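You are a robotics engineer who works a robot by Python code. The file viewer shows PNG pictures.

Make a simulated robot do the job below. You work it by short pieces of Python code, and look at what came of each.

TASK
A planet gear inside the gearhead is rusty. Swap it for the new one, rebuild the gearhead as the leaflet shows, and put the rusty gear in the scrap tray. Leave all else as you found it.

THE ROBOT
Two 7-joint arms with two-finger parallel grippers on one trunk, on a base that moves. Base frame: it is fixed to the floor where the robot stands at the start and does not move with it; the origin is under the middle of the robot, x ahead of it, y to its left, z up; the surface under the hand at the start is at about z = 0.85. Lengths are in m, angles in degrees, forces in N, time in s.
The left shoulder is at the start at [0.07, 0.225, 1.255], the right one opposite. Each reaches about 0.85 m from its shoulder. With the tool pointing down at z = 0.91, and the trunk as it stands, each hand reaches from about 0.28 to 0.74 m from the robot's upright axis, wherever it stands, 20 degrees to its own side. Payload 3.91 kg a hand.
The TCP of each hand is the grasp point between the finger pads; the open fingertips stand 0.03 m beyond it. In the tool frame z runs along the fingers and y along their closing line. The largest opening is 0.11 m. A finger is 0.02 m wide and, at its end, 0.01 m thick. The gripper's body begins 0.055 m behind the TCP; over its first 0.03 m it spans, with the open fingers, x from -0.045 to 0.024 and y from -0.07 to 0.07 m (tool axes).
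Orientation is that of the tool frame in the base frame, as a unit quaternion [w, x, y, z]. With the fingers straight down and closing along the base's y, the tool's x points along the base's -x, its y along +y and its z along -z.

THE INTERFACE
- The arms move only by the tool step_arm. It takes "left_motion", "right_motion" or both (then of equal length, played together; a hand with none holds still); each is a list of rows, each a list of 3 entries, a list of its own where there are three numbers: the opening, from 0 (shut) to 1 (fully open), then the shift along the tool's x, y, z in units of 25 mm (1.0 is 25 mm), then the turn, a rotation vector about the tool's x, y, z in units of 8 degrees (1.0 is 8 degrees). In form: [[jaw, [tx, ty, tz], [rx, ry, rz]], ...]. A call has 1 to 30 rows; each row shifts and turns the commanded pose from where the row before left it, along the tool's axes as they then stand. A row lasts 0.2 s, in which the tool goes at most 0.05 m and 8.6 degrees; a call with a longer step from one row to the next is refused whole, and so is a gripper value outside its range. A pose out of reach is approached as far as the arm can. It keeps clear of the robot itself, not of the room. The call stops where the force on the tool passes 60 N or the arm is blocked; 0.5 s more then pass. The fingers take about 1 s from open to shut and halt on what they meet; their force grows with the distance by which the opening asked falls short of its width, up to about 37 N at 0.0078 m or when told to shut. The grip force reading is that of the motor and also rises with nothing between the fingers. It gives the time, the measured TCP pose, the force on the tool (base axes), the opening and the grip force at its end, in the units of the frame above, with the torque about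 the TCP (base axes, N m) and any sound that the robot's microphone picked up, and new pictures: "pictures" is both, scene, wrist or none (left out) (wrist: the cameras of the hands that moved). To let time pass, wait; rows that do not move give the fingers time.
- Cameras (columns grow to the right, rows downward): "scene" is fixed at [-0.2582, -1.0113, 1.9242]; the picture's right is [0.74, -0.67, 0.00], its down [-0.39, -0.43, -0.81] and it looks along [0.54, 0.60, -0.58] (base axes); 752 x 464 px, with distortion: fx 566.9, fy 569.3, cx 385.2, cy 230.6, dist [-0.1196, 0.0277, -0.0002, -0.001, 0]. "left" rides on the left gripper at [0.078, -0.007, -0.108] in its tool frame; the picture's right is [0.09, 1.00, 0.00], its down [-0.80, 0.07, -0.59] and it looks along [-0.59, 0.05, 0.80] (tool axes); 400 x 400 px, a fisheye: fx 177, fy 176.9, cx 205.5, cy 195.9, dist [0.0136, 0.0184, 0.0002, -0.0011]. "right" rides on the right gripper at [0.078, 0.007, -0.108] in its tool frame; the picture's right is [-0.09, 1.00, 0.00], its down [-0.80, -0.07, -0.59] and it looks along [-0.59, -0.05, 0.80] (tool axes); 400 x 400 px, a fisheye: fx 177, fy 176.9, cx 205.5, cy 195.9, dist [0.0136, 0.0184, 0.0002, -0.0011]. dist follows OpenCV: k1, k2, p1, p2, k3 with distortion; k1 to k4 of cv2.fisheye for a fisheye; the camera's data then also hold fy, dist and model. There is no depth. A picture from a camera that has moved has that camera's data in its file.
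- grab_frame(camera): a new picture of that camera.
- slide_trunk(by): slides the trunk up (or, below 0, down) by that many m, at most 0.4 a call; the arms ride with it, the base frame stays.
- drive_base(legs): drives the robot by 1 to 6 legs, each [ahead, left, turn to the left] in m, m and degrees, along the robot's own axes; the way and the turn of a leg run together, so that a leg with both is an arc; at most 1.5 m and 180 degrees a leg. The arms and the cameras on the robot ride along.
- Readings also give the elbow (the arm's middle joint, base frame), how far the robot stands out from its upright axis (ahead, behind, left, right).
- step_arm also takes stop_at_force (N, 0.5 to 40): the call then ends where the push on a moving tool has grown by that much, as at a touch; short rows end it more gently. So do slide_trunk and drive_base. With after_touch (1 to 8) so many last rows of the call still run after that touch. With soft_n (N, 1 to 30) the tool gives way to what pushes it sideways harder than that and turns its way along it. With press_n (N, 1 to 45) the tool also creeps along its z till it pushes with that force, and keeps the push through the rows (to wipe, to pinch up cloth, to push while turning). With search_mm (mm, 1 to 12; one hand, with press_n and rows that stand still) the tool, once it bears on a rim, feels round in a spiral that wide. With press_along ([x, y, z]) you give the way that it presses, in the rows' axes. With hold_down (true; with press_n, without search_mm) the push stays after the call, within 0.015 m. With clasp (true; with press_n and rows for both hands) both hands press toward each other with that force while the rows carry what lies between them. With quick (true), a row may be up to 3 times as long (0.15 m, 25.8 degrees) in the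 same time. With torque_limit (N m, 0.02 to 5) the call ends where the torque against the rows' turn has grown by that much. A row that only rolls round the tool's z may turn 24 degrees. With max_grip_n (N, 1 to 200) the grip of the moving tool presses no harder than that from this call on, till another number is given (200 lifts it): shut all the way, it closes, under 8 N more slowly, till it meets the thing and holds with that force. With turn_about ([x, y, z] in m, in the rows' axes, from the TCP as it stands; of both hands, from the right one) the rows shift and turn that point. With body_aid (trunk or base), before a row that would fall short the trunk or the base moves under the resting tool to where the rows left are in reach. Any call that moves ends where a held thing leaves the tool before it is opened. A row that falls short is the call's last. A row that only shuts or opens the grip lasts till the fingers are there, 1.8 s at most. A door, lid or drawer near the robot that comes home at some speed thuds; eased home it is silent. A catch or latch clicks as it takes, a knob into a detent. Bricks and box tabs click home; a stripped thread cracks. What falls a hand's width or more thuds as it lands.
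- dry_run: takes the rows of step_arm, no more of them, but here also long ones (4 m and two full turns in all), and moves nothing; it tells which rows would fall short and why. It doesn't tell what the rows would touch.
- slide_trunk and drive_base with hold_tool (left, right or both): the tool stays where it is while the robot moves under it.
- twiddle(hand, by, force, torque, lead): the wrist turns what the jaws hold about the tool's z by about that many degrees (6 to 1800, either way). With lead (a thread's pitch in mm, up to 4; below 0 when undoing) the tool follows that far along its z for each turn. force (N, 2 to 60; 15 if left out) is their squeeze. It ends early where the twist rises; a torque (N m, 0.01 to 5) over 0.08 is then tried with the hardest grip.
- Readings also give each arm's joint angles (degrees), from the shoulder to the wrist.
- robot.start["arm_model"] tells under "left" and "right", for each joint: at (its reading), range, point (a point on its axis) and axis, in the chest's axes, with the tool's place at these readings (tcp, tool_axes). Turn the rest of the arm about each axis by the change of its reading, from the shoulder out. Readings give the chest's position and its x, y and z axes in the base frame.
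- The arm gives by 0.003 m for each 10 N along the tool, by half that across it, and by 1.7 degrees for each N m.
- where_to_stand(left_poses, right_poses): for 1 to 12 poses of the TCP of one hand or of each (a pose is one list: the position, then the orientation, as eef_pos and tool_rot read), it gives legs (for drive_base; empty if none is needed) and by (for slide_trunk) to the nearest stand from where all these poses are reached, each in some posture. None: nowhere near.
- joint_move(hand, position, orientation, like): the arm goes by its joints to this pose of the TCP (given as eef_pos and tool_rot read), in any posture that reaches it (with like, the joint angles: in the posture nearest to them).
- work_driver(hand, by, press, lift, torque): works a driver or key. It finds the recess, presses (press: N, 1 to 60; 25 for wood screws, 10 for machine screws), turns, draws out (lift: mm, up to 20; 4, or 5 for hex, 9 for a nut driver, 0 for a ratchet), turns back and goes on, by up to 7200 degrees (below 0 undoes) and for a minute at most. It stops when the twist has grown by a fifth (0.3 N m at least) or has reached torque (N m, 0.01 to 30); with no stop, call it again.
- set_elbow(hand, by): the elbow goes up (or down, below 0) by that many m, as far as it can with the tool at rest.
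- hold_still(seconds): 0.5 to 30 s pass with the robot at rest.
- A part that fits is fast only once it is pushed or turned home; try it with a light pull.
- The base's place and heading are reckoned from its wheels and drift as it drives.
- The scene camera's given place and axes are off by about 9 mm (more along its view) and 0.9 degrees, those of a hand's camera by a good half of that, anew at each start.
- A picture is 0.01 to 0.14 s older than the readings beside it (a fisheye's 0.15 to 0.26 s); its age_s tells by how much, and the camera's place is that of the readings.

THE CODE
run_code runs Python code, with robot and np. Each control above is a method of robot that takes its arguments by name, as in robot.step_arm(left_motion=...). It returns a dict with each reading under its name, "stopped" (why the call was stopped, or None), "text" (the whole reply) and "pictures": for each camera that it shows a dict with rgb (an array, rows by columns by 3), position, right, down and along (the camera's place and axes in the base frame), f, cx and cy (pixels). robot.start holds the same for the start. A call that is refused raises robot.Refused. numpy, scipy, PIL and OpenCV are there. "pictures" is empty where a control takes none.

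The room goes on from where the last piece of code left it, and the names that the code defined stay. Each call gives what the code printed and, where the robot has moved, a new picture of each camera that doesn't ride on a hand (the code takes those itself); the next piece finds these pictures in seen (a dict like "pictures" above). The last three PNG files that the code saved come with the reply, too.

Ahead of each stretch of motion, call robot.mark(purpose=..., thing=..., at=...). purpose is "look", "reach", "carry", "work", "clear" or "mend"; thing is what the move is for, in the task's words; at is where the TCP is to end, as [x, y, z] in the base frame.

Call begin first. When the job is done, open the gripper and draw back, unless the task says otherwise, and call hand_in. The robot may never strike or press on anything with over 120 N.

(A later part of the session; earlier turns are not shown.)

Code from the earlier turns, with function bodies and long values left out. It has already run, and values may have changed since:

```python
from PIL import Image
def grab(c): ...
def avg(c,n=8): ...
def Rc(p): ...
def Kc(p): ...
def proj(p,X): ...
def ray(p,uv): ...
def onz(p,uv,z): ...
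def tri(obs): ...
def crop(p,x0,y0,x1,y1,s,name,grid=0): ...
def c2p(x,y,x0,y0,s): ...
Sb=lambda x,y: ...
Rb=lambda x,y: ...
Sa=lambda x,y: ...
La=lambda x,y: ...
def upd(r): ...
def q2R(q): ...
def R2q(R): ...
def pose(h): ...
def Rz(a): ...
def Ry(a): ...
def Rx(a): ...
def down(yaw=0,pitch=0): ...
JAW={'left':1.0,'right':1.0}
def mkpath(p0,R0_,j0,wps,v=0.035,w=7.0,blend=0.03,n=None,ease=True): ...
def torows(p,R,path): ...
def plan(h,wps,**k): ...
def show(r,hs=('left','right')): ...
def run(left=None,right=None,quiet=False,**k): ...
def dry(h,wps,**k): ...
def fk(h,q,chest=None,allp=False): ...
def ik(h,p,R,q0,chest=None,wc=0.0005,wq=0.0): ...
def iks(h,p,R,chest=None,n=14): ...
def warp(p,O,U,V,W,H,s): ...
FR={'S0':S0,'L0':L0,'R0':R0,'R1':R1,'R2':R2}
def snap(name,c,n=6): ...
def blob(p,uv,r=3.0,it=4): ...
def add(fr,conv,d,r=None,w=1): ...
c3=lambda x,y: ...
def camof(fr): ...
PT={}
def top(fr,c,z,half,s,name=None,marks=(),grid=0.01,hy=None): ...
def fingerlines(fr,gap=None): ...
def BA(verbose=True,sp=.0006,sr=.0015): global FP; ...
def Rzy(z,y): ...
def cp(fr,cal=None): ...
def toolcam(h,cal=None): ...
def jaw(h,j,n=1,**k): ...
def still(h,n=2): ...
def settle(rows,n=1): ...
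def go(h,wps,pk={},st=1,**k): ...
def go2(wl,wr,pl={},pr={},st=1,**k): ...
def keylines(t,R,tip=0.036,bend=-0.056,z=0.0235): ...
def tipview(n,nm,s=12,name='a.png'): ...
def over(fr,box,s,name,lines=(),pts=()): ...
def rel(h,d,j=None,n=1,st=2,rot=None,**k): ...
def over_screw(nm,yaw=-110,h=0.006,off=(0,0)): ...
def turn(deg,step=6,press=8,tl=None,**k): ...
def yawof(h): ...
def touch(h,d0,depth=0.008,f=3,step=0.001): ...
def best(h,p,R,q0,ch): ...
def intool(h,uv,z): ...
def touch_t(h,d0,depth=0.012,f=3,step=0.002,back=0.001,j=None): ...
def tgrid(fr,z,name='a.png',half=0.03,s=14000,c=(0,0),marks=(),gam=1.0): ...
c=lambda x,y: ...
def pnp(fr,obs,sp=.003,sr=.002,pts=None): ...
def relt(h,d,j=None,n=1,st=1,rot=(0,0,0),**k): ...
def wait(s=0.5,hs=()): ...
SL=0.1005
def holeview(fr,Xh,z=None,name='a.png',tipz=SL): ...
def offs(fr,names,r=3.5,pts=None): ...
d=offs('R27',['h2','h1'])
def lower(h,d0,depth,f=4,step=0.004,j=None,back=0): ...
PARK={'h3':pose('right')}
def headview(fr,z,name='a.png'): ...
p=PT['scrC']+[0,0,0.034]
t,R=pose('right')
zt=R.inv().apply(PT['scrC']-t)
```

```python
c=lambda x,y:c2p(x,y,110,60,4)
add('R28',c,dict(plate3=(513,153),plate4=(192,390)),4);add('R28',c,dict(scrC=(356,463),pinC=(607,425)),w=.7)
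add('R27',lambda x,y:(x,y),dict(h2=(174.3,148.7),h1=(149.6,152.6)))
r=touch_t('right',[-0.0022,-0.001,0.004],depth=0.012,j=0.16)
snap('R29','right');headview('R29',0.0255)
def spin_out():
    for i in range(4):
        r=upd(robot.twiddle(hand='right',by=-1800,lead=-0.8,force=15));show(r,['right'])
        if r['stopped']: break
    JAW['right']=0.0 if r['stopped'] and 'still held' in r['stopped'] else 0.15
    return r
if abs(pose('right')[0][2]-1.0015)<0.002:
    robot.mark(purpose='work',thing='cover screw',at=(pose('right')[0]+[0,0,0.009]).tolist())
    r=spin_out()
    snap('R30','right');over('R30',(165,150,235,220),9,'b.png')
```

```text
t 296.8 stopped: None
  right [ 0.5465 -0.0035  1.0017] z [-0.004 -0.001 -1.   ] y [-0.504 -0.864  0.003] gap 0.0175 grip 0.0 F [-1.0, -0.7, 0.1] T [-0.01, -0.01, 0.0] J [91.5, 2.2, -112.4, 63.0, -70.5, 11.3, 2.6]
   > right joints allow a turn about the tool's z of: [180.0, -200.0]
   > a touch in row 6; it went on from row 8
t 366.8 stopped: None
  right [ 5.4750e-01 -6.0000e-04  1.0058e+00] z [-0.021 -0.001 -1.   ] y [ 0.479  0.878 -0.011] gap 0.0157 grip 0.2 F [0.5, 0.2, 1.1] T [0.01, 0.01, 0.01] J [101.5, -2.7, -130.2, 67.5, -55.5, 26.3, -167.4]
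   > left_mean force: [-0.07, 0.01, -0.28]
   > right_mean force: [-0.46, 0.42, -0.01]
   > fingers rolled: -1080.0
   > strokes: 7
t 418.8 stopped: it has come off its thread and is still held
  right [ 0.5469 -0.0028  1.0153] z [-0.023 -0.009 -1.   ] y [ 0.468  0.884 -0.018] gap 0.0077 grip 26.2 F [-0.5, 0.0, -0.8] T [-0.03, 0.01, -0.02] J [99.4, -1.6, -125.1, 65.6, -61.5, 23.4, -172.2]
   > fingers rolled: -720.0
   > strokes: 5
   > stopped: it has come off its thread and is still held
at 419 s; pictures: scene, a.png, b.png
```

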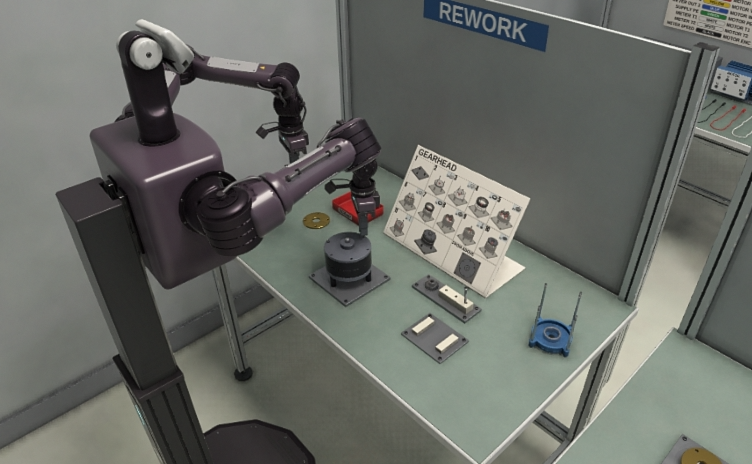

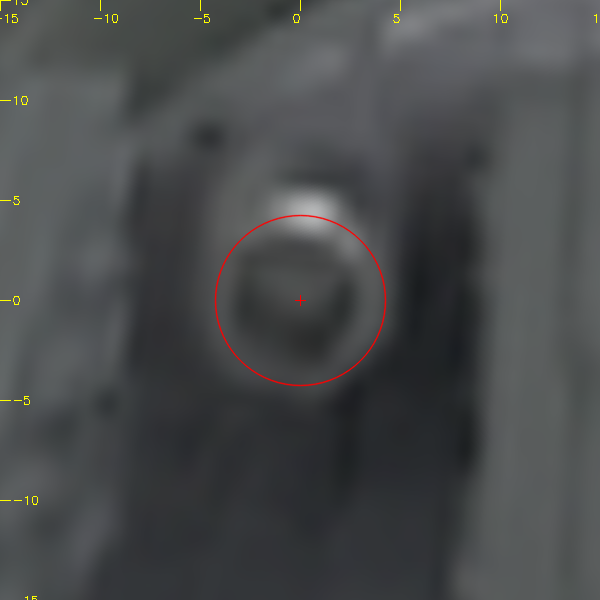

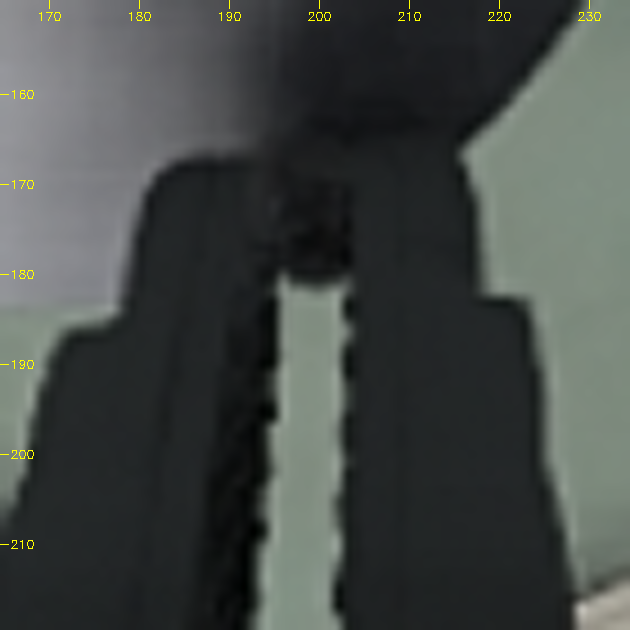

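```python
snap('R30','right',20);snap('L30','left',12);snap('S30','scene',12)
def gam(fr,g): 
    FR[fr+'g']=dict(FR[fr]);FR[fr+'g']['rgb']=(255*(FR[fr]['rgb']/255.)**g).astype(np.uint8);return fr+'g'
t,R=pose('right');L=[t+R.apply([[0,0,0.0255],[0,0,0.03]])]
Image.fromarray(np.hstack([over(gam('R25',.45),(182,150,217,195),16,None),over(gam('R30',.45),(182,150,217,195),16,None)])).save('a.png')
Image.fromarray(np.hstack([over(gam('L30',.6),(55,170,100,215),16,None,fingerlines('R30')),over(gam('S30',.6),(345,205,385,250),16,None,fingerlines('R30'))])).save('b.png')
```

```text
at 419 s; pictures: a.png, b.png
```

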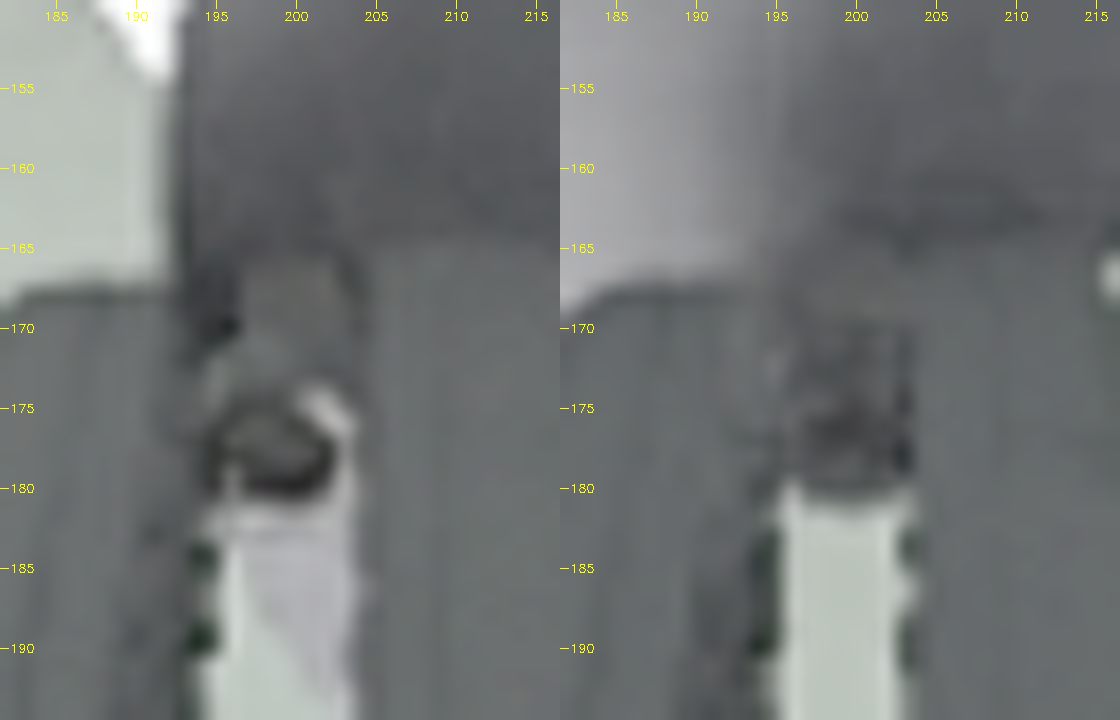

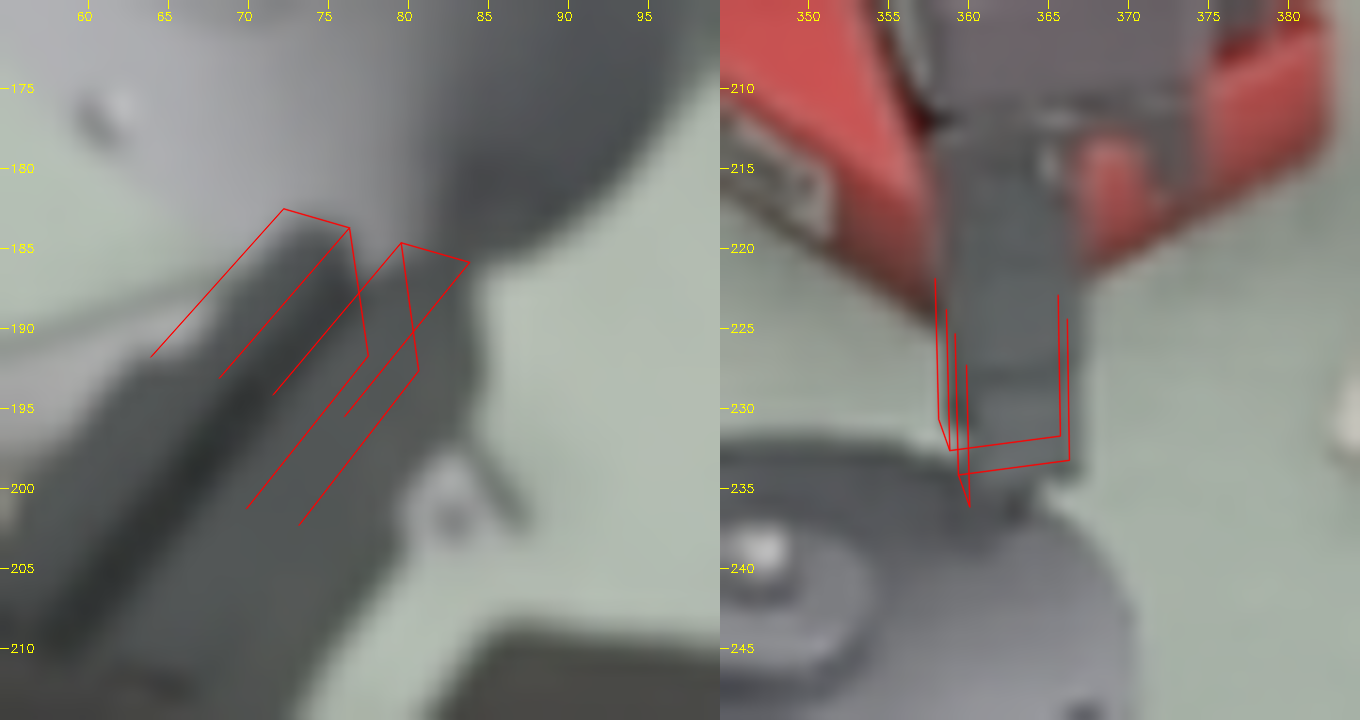

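```python
t,R=pose('right');b=np.array([0.5474,-0.0028])
robot.mark(purpose='carry',thing='cover screw',at=[0.6371,-0.2855,0.96])
r=go('right',[([b[0],b[1],1.055],down(290),0),([b[0],b[1],1.095],down(245),0)],pk=dict(v=0.012),st=2)
snap('R31','right');snap('L31','left');snap('S31','scene')
def screwview(n):
    t,R=pose('right');L=[t+R.apply([[0,0,0.0255],[0,0,0.1005]])];ims=[]
    for fr in ('R%d'%n,'L%d'%n,'S%d'%n):
        u=proj(cp(fr),L[0].mean(0)).round().astype(int);x0=max(0,u[0]-30);ims.append(over(fr,(x0,u[1]-35,x0+60,u[1]+35),9,None,L))
    Image.fromarray(np.hstack(ims)).save('a.png')
screwview(31)
```

```text
t 422.1 stopped: None
  right [ 0.5471 -0.0012  1.0957] z [-0.003  0.001 -1.   ] y [ 0.908 -0.419 -0.003] gap 0.0077 grip 25.4 F [-0.7, -0.2, 0.0] T [0.01, 0.02, 0.02] J [104.5, 3.0, -114.1, 69.5, -73.0, 21.5, -88.5]
   > left_mean force: [-0.16, -0.42, 0.03]
   > right_mean force: [-0.06, -0.13, -0.44]
   > right joints allow a turn about the tool's z of: [260.0, -110.0]
at 422 s; pictures: scene, a.png
```

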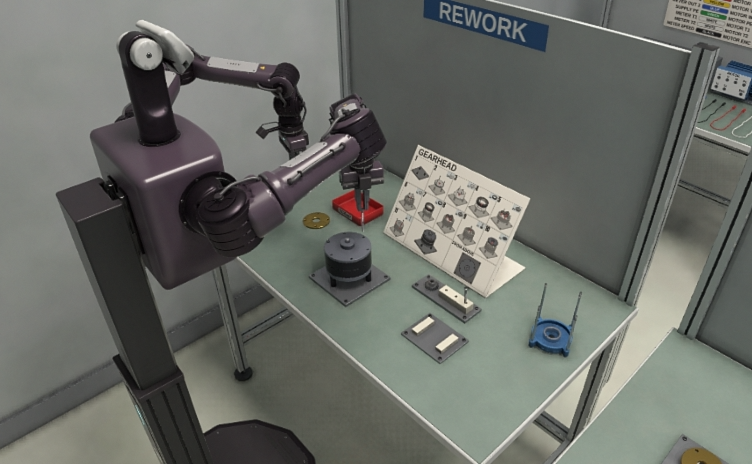

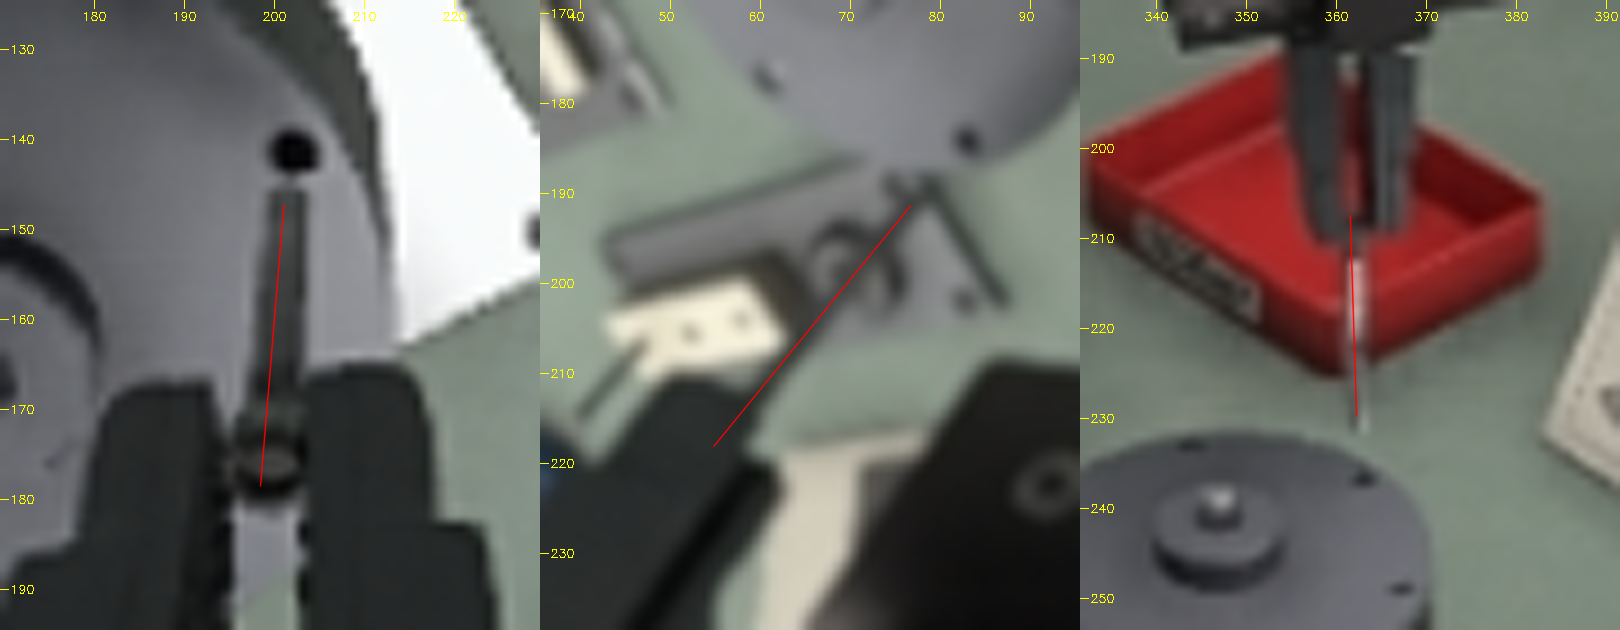

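```python
SL=0.103
p=PT['h2']+[0,0,SL+0.012]
r=go('right',[(p+[0,0.02,0.05],down(190),0),(p,down(180),0)],st=0);wait()
snap('R32','right');holeview('R32',PT['h2'],tipz=SL)
d=offs('R32',['h1']);t,R=pose('right');hole=R.inv().apply(PT['h2']-t)+d;print('hole',hole.round(4),'tip',intool('right',(201.5,145.2),SL)-[0.0021,0,0])
```

```text
t 425.3 stopped: None
  right [ 0.6367 -0.2875  0.9947] z [ 0.002 -0.004 -1.   ] y [ 0.002 -1.     0.004] gap 0.0077 grip 25.9 F [-1.4, -0.1, -0.5] T [0.02, 0.01, 0.01] J [91.0, 22.4, -120.6, 44.0, -68.3, 21.6, -64.5]
   > right joints allow a turn about the tool's z of: [260.0, -120.0]
hole in tool, predicted [ 1.000e-04 -2.600e-03  1.122e-01] blob [201.1 145.5] [-0.0022 -0.0013  0.1122]
h1 [174.4 148.6] [-2.   1.2 -0. ]
hole [-0.0019 -0.0014  0.1122] tip [-0.00058051 -0.00015645  0.103     ]
at 426 s; pictures: scene, a.png
```

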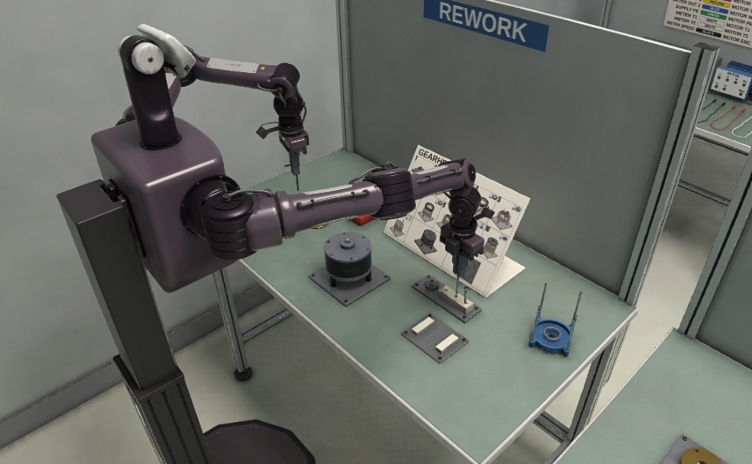

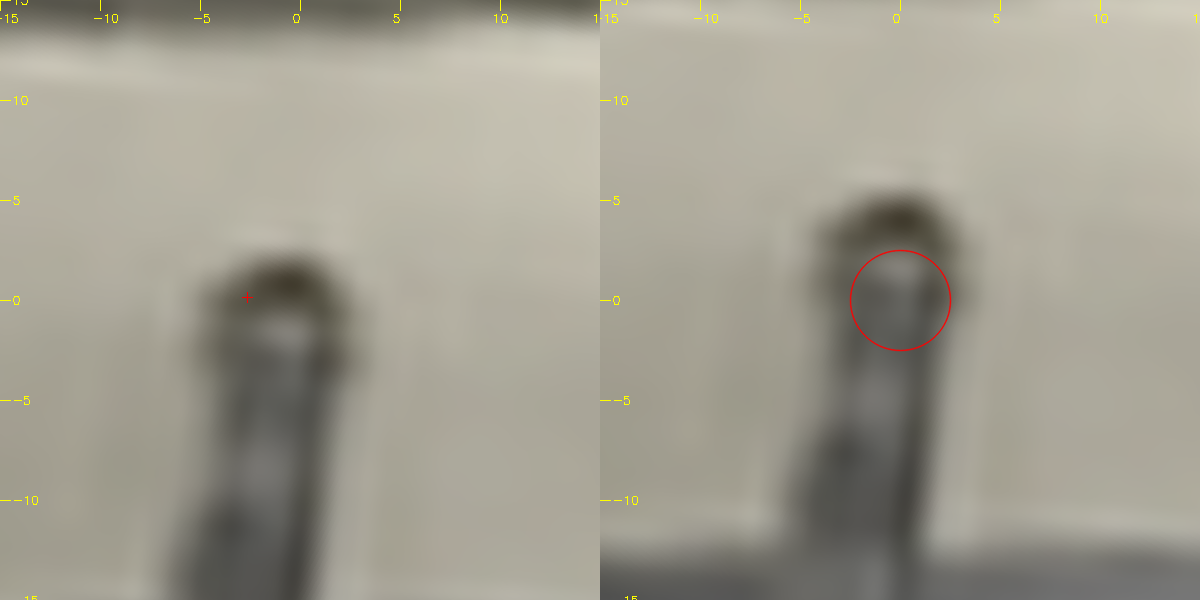

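```python
r=lower('right',[-0.0013,-0.0011,0.003],0.038)
tz=pose('right')[0][2]-SL;print('tip z',tz)
if tz<0.865:
    PARK['h2']=pose('right')
    robot.mark(purpose='clear',thing='cover screw',at=(pose('right')[0]+[0,0,0.03]).tolist())
    r=jaw('right',0.17,quiet=True)
    t,R=pose('right');p=PT['scrB']+[0,0,0.034]
    robot.mark(purpose='reach',thing='cover screw',at=(p-[0,0,0.007]).tolist())
    w=[(t+[0,0,0.045],R,0.17),(np.array([0.53,-0.08,1.06]),down(150),0.17),(p+[0,0,0.035],down(130),0.17),(p,down(130),0.17)]
    if 'every row' in dry('right',w)['text']:
        r=go('right',w,st=0);wait()
        snap('R33','right');t,R=pose('right');zt=R.inv().apply(PT['scrB']-t);print(zt)
        headview('R33',zt[2]);over('R33',(110,60,310,235),4,'b.png',pts=[PT[k] for k in ('scrC','pinC','pinB','pinA','scrA','shaft')]);
```

```text
t 428.6 stopped: stopped in row 11 (right hand): the force on the tool changed by as much as was asked; the commanded pose now lies on the row's line, as far along as the tool got
  right [ 0.6367 -0.2858  0.9635] z [ 0.002 -0.002 -1.   ] y [-0.004 -1.     0.002] gap 0.0077 grip 26.6 F [1.1, 0.8, 0.5] T [-0.01, 0.01, 0.0] J [87.1, 20.6, -121.0, 40.4, -65.5, 21.5, -64.3]
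   > right joints allow a turn about the tool's z of: [270.0, -120.0]
   > stopped in row 11 (right hand): the force on the tool changed by as much as was asked; the commanded pose now lies on the row's line, as far along as the tool got
tip z 0.8605
right 15 every row is in reach
t 433.6 stopped: None
  right [0.4572 0.0446 1.0092] z [ 0.001  0.002 -1.   ] y [-0.765 -0.643 -0.002] gap 0.0186 grip 0.1 F [0.1, -0.9, 0.3] T [0.03, -0.01, 0.0] J [97.6, 1.1, -114.0, 83.8, -66.8, 9.7, 43.1]
   > right joints allow a turn about the tool's z of: [140.0, -240.0]
[ 3.82272637e-05 -1.21369731e-03  3.42082989e-02]
at 434 s; pictures: scene, a.png, b.png
```

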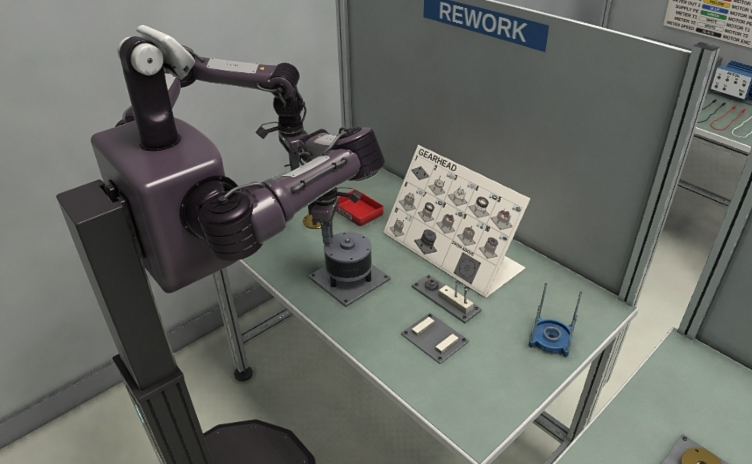

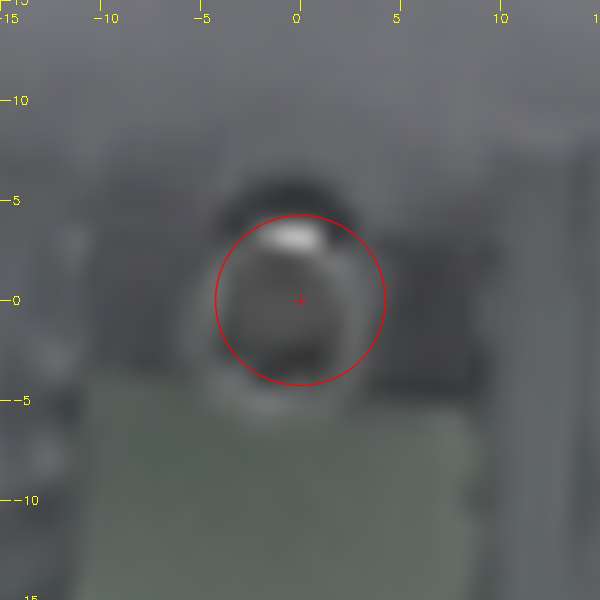

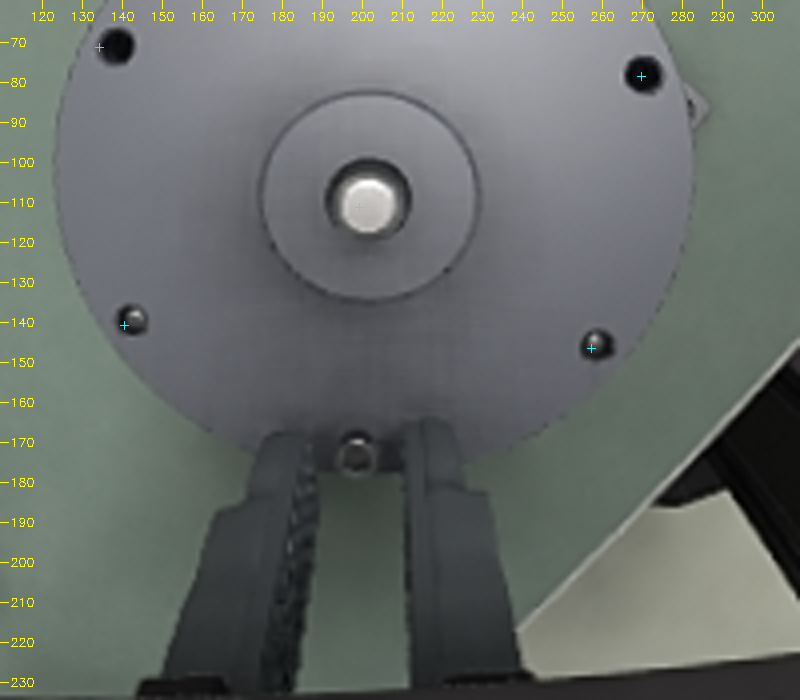

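```python
r=touch_t('right',[-0.0005,-0.0008,0.003],depth=0.012,j=0.16,back=0.0007)
snap('R34','right');headview('R34',0.0255)
if abs(pose('right')[0][2]-1.0015)<0.002:
    robot.mark(purpose='work',thing='cover screw',at=(pose('right')[0]+[0,0,0.009]).tolist())
    r=spin_out()
    snap('R35','right');over(gam('R35',.5),(175,150,225,200),12,'b.png')
```

```text
t 436.6 stopped: None
  right [0.4571 0.0455 1.0014] z [ 0.005  0.006 -1.   ] y [-0.765 -0.644 -0.008] gap 0.0178 grip 0.1 F [-0.8, 0.1, -0.3] T [0.0, -0.02, -0.01] J [96.5, 0.8, -114.4, 83.2, -66.1, 8.8, 42.9]
   > right joints allow a turn about the tool's z of: [140.0, -240.0]
   > a touch in row 7; it went on from row 8
t 506.9 stopped: None
  right [0.4569 0.0456 1.0044] z [-0.012  0.005 -1.   ] y [0.169 0.986 0.003] gap 0.0163 grip 0.1 F [0.1, 0.5, 0.1] T [0.0, 0.01, -0.01] J [104.5, -2.1, -122.3, 85.5, -57.9, 17.2, -171.9]
   > left_mean force: [-0.03, -0.33, -0.04]
   > right_mean force: [-0.15, -0.03, -0.34]
   > fingers rolled: -1120.0
   > strokes: 7
t 558.2 stopped: it has come off its thread and is still held
  right [0.4571 0.0463 1.0123] z [-0.01   0.003 -1.   ] y [0.148 0.989 0.001] gap 0.0083 grip 23.9 F [0.0, 0.7, 0.1] T [-0.01, 0.0, -0.02] J [106.1, -2.2, -122.8, 86.4, -57.2, 18.3, -172.2]
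   > fingers rolled: -720.0
   > strokes: 5
   > stopped: it has come off its thread and is still held
at 558 s; pictures: scene, a.png, b.png
```

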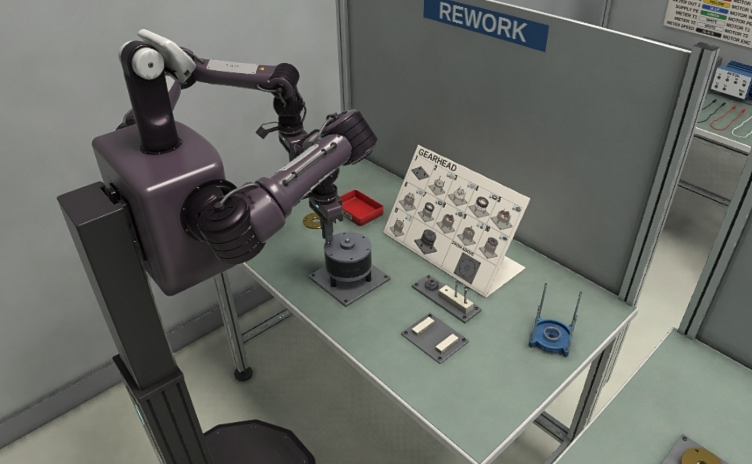

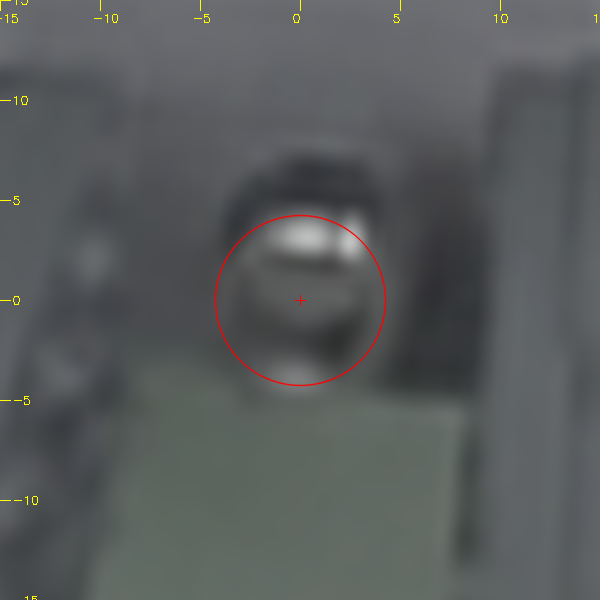

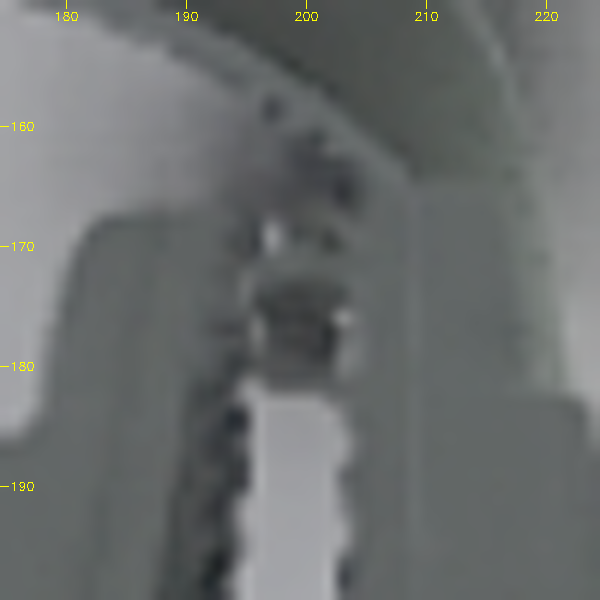

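```python
t,R=pose('right');b=t[:2]+[-0.0003,0.0]
robot.mark(purpose='carry',thing='cover screw',at=[0.6362,-0.2505,0.96])
r=go('right',[([b[0],b[1],1.055],down(305),0),([b[0],b[1],1.11],down(255),0)],pk=dict(v=0.014),st=1)
snap('R36','right');snap('L36','left');snap('S36','scene');screwview(36)
```

```text
t 561.9 stopped: None
  right [0.4576 0.044  1.1098] z [ 0.005  0.004 -1.   ] y [ 0.967 -0.255  0.004] gap 0.0083 grip 24.1 F [-0.9, -0.2, -0.3] T [0.0, -0.01, -0.01] J [111.7, 3.0, -109.9, 89.3, -71.3, 21.3, -79.1]
   > right joints allow a turn about the tool's z of: [250.0, -120.0]
at 562 s; pictures: scene, a.png
```

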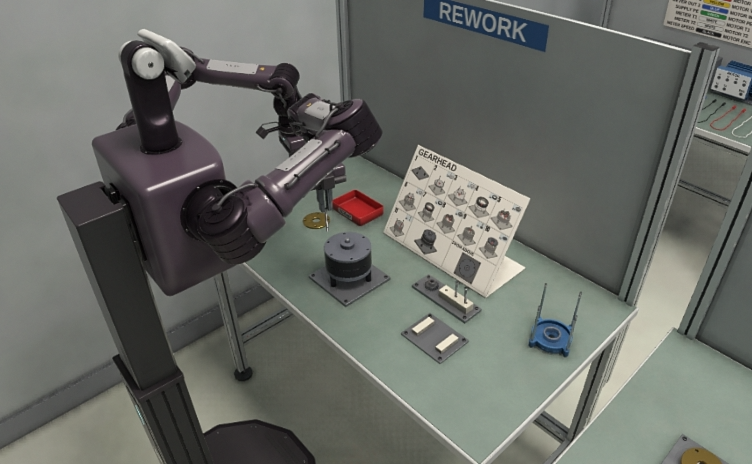

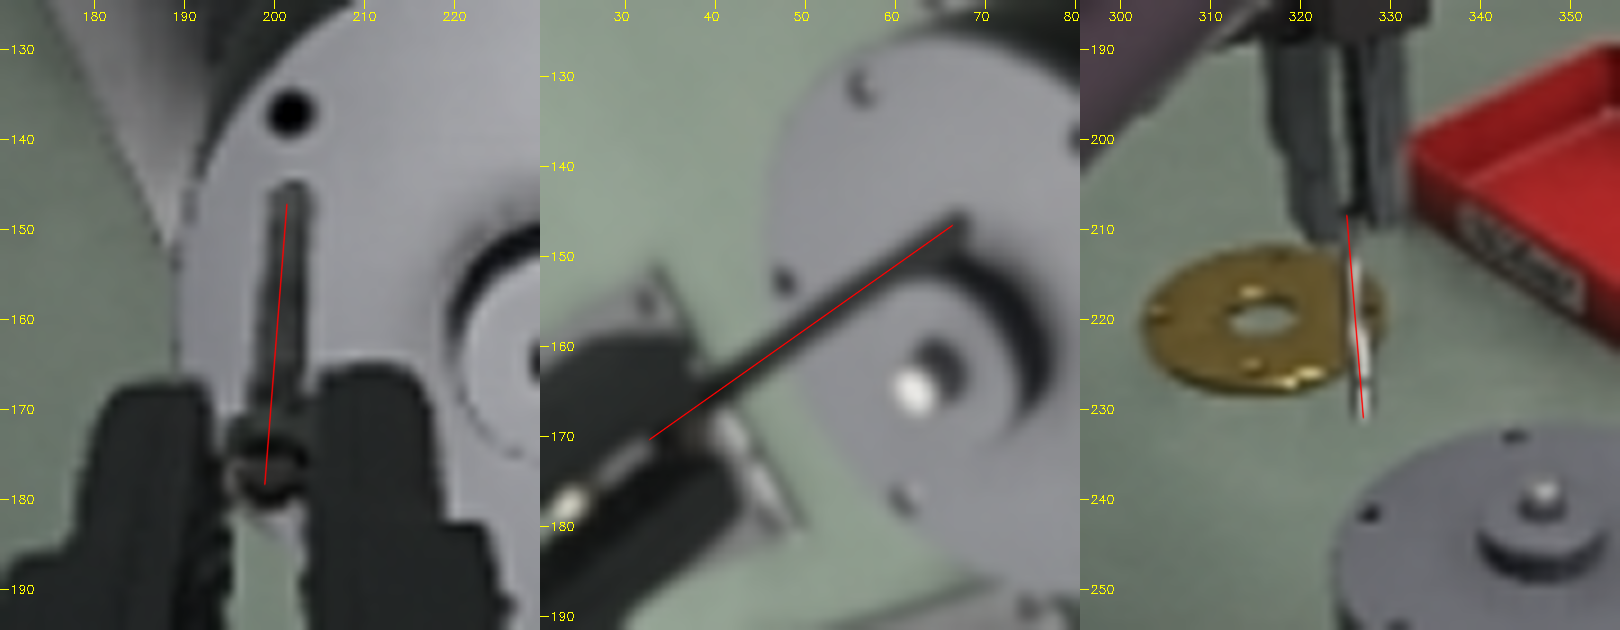

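```python
SL=0.102
p=PT['h1']+[-0.0024,0.0013,SL+0.012]
t,R=pose('right')
r=go('right',[([0.53,-0.07,1.11],down(225),0),(p+[0,0.015,0.045],down(185),0),(p,down(180),0)],st=0);wait()
snap('R37','right');holeview('R37',PT['h1'],tipz=SL)
d=offs('R37',['gp1','gp2'],4.2);t,R=pose('right');hole=R.inv().apply(PT['h1']-t)+d;print('hole',hole.round(4),'tip',intool('right',(201.8,144.3),SL)-[0.0021,0,0])
over('R37',(110,110,260,200),8,'b.png',pts=[PT[k] for k in ('gp1','gp2','h1')]);
```

```text
t 565.5 stopped: None
  right [ 0.6311 -0.2478  0.9972] z [ 0.002 -0.004 -1.   ] y [-0.    -1.     0.004] gap 0.0083 grip 23.5 F [-0.4, 0.1, -0.3] T [0.0, 0.0, 0.0] J [93.4, 20.8, -123.4, 50.4, -65.9, 22.1, -56.5]
   > right joints allow a turn about the tool's z of: [250.0, -130.0]
hole in tool, predicted [0.0049 0.0021 0.1147] blob [202.8 140.8] [0.0033 0.0014 0.1147]
gp1 [146.9 159.5] [-0.9 -0.3 -0. ]
gp2 [138.1 128.8] [-1.1 -0.5 -0. ]
hole [0.0039 0.0018 0.1147] tip [0.00091468 0.00039261 0.102     ]
at 566 s; pictures: scene, a.png, b.png
```

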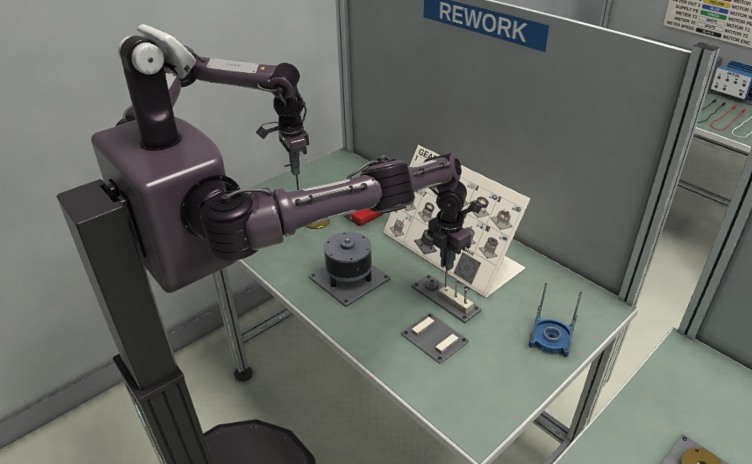

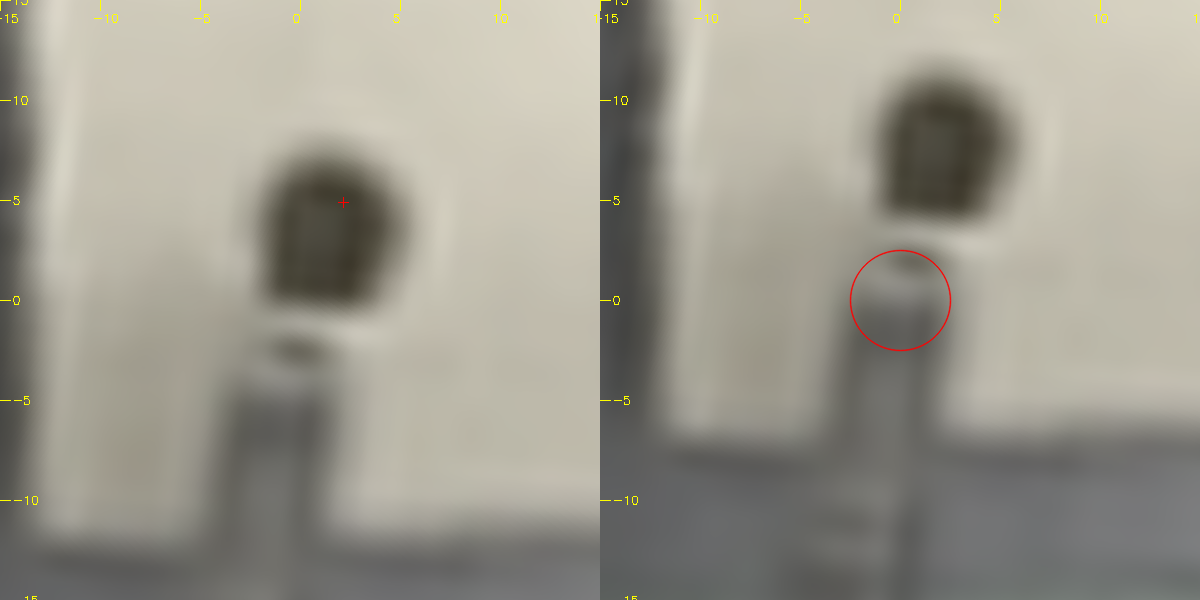

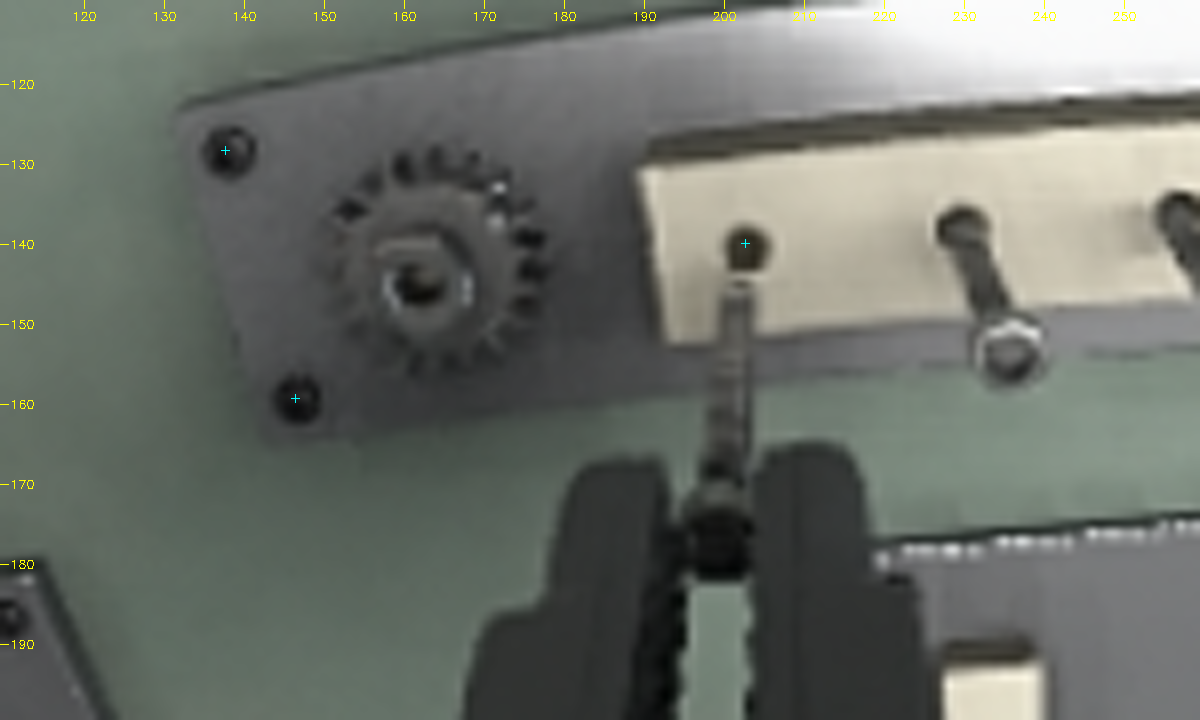

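```python
add('R37',lambda x,y:(x,y),dict(gp1=(146.9,159.5),gp2=(138.1,128.8),h1=(202.8,140.6)))
r=lower('right',[0.0026,0.0011,0.004],0.038)
tz=pose('right')[0][2]-SL;print('tip z',tz)
GC=np.mean([PT[k] for k in ('scrA','scrB','scrC','pinA','pinB','pinC')],0)[:2];print(GC)
if tz<0.865:
    PARK['h1']=pose('right')
    robot.mark(purpose='clear',thing='cover screw',at=(pose('right')[0]+[0,0,0.03]).tolist())
    r=jaw('right',0.17,quiet=True)
    t,R=pose('right');p=np.r_[GC,1.025];CY=121.4
    robot.mark(purpose='reach',thing='cover',at=[GC[0],GC[1],1.003])
    w=[(t+[0,0,0.045],R,0.17),(p+[0.03,-0.05,0.03],down(130),0.5),(p,down(CY),0.5)]
    r=go('right',w,st=0);wait()
    snap('R38','right');t,R=pose('right');zt=R.inv().apply(np.r_[GC,0.971]-t);print(zt)
    tgrid('R38',zt[2],'a.png',half=0.075,s=7000,marks=[zt[:2]]+[R.inv().apply(PT[k]-t)[:2] for k in ('pinA','pinB','pinC')]+[(zt[0],zt[1],0.067)],gam=.8)
    tgrid('R38',zt[2]-0.012,'b.png',half=0.03,s=12000,marks=[zt[:2],(zt[0],zt[1],0.018)],gam=.8)
```

```text
t 568.8 stopped: stopped in row 11 (right hand): the force on the tool changed by as much as was asked; the commanded pose now lies on the row's line, as far along as the tool got
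  right [ 0.6353 -0.2484  0.9623] z [ 0.002 -0.004 -1.   ] y [-0.    -1.     0.004] gap 0.0083 grip 23.9 F [0.4, 1.2, 0.3] T [0.03, -0.03, 0.01] J [88.7, 17.7, -124.6, 43.9, -62.9, 23.1, -57.6]
   > right joints allow a turn about the tool's z of: [260.0, -130.0]
   > stopped in row 11 (right hand): the force on the tool changed by as much as was asked; the commanded pose now lies on the row's line, as far along as the tool got
tip z 0.8603000000000001
[ 0.48910586 -0.00396767]
t 573.4 stopped: None
  right [ 0.4911 -0.0051  1.0245] z [-0.003  0.006 -1.   ] y [-0.856 -0.518 -0.001] gap 0.0557 grip 0.1 F [0.1, 0.2, 0.4] T [0.03, -0.01, 0.02] J [98.4, 8.9, -112.7, 83.9, -69.3, 10.3, 44.1]
   > right joints allow a turn about the tool's z of: [130.0, -240.0]
[-0.00091959 -0.00018599  0.05430813]
at 574 s; pictures: scene, a.png, b.png
```

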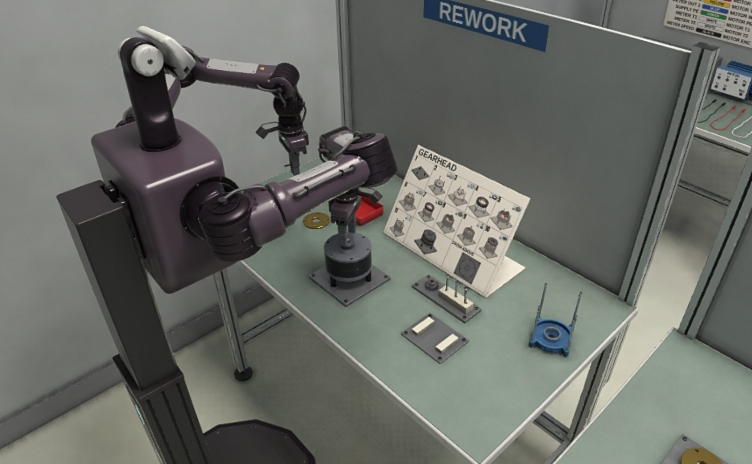

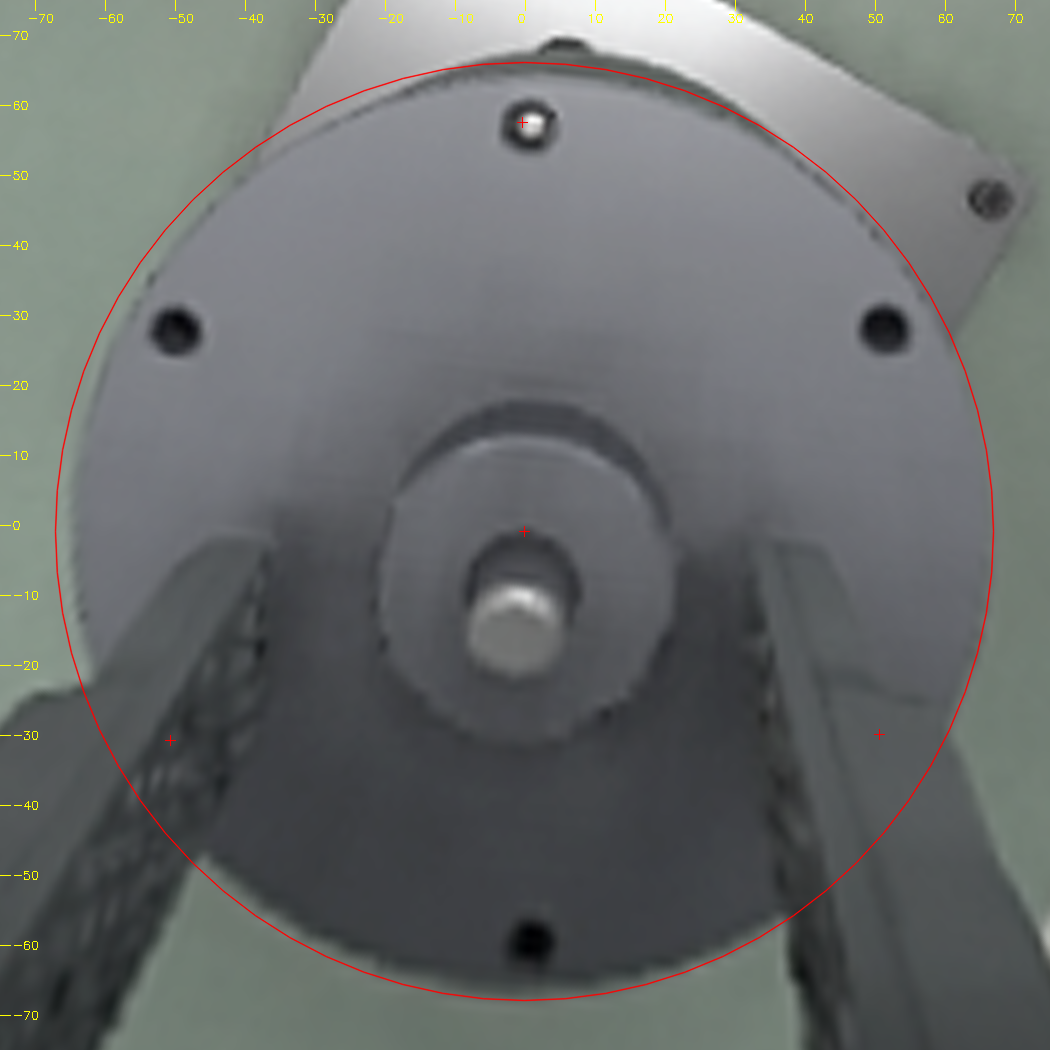

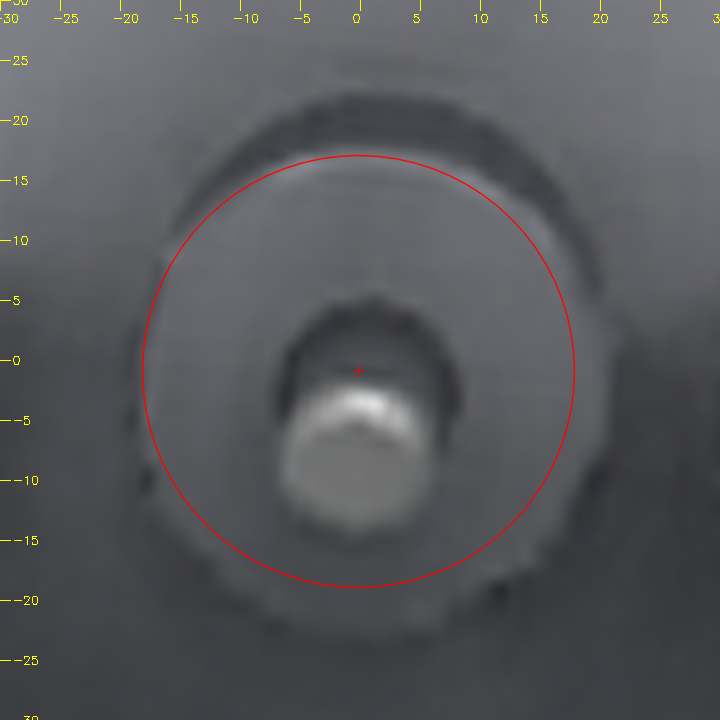

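```python
t,R=pose('right');p=t+R.apply([-0.0012,0.0007,0.0543-0.0325])
r=go('right',[(p,down(CY),0.46)],pk=dict(v=0.012),st=0,quiet=True)
r=jaw('right',0,max_grip_n=200);wait()
COVER=pose('right');snap('R39','right')
tgrid('R39',0.0325,'a.png',half=0.075,s=6000,marks=[(0,0)],gam=.8)
robot.mark(purpose='carry',thing='cover',at=[0.43,-0.178,0.89])
t,R=pose('right')
r=run(right=[[0,(R.inv().apply([0,0,0.004])/0.025).tolist(),[0,0,0]]]*11+still('right',2),stop_at_force=20)
snap('R40','right');snap('L40','left');snap('S40','scene')
Image.fromarray(np.hstack([over('L40',(10,90,150,220),6,None),over('S40',(305,190,395,320),6,None)])).save('b.png')
```

```text
t 576.2 stopped: None
  right [ 0.4885 -0.0028  1.0049] z [ 0.002 -0.004 -1.   ] y [-0.856 -0.516 -0.   ] gap 0.0382 grip 37.2 F [0.0, 0.0, 4.6] T [0.03, 0.11, -0.28] J [96.1, 7.9, -113.8, 82.6, -68.0, 8.4, 44.0]
   > left_mean force: [-0.25, 0.0, -0.42]
   > right_mean force: [-0.07, -0.08, 1.06]
   > right joints allow a turn about the tool's z of: [130.0, -240.0]
t 579.5 stopped: None
  right [ 0.4886 -0.0033  1.0481] z [ 0.003 -0.004 -1.   ] y [-0.85  -0.526 -0.   ] gap 0.0382 grip 36.8 F [0.3, -0.3, -3.3] T [0.01, 0.03, -0.02] J [101.2, 9.1, -111.4, 85.6, -71.3, 12.0, 44.8]
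   > left_mean force: [0.17, 0.32, -0.31]
   > right_mean force: [0.15, 0.01, -3.0]
   > right joints allow a turn about the tool's z of: [130.0, -240.0]
at 580 s; pictures: scene, a.png, b.png
```

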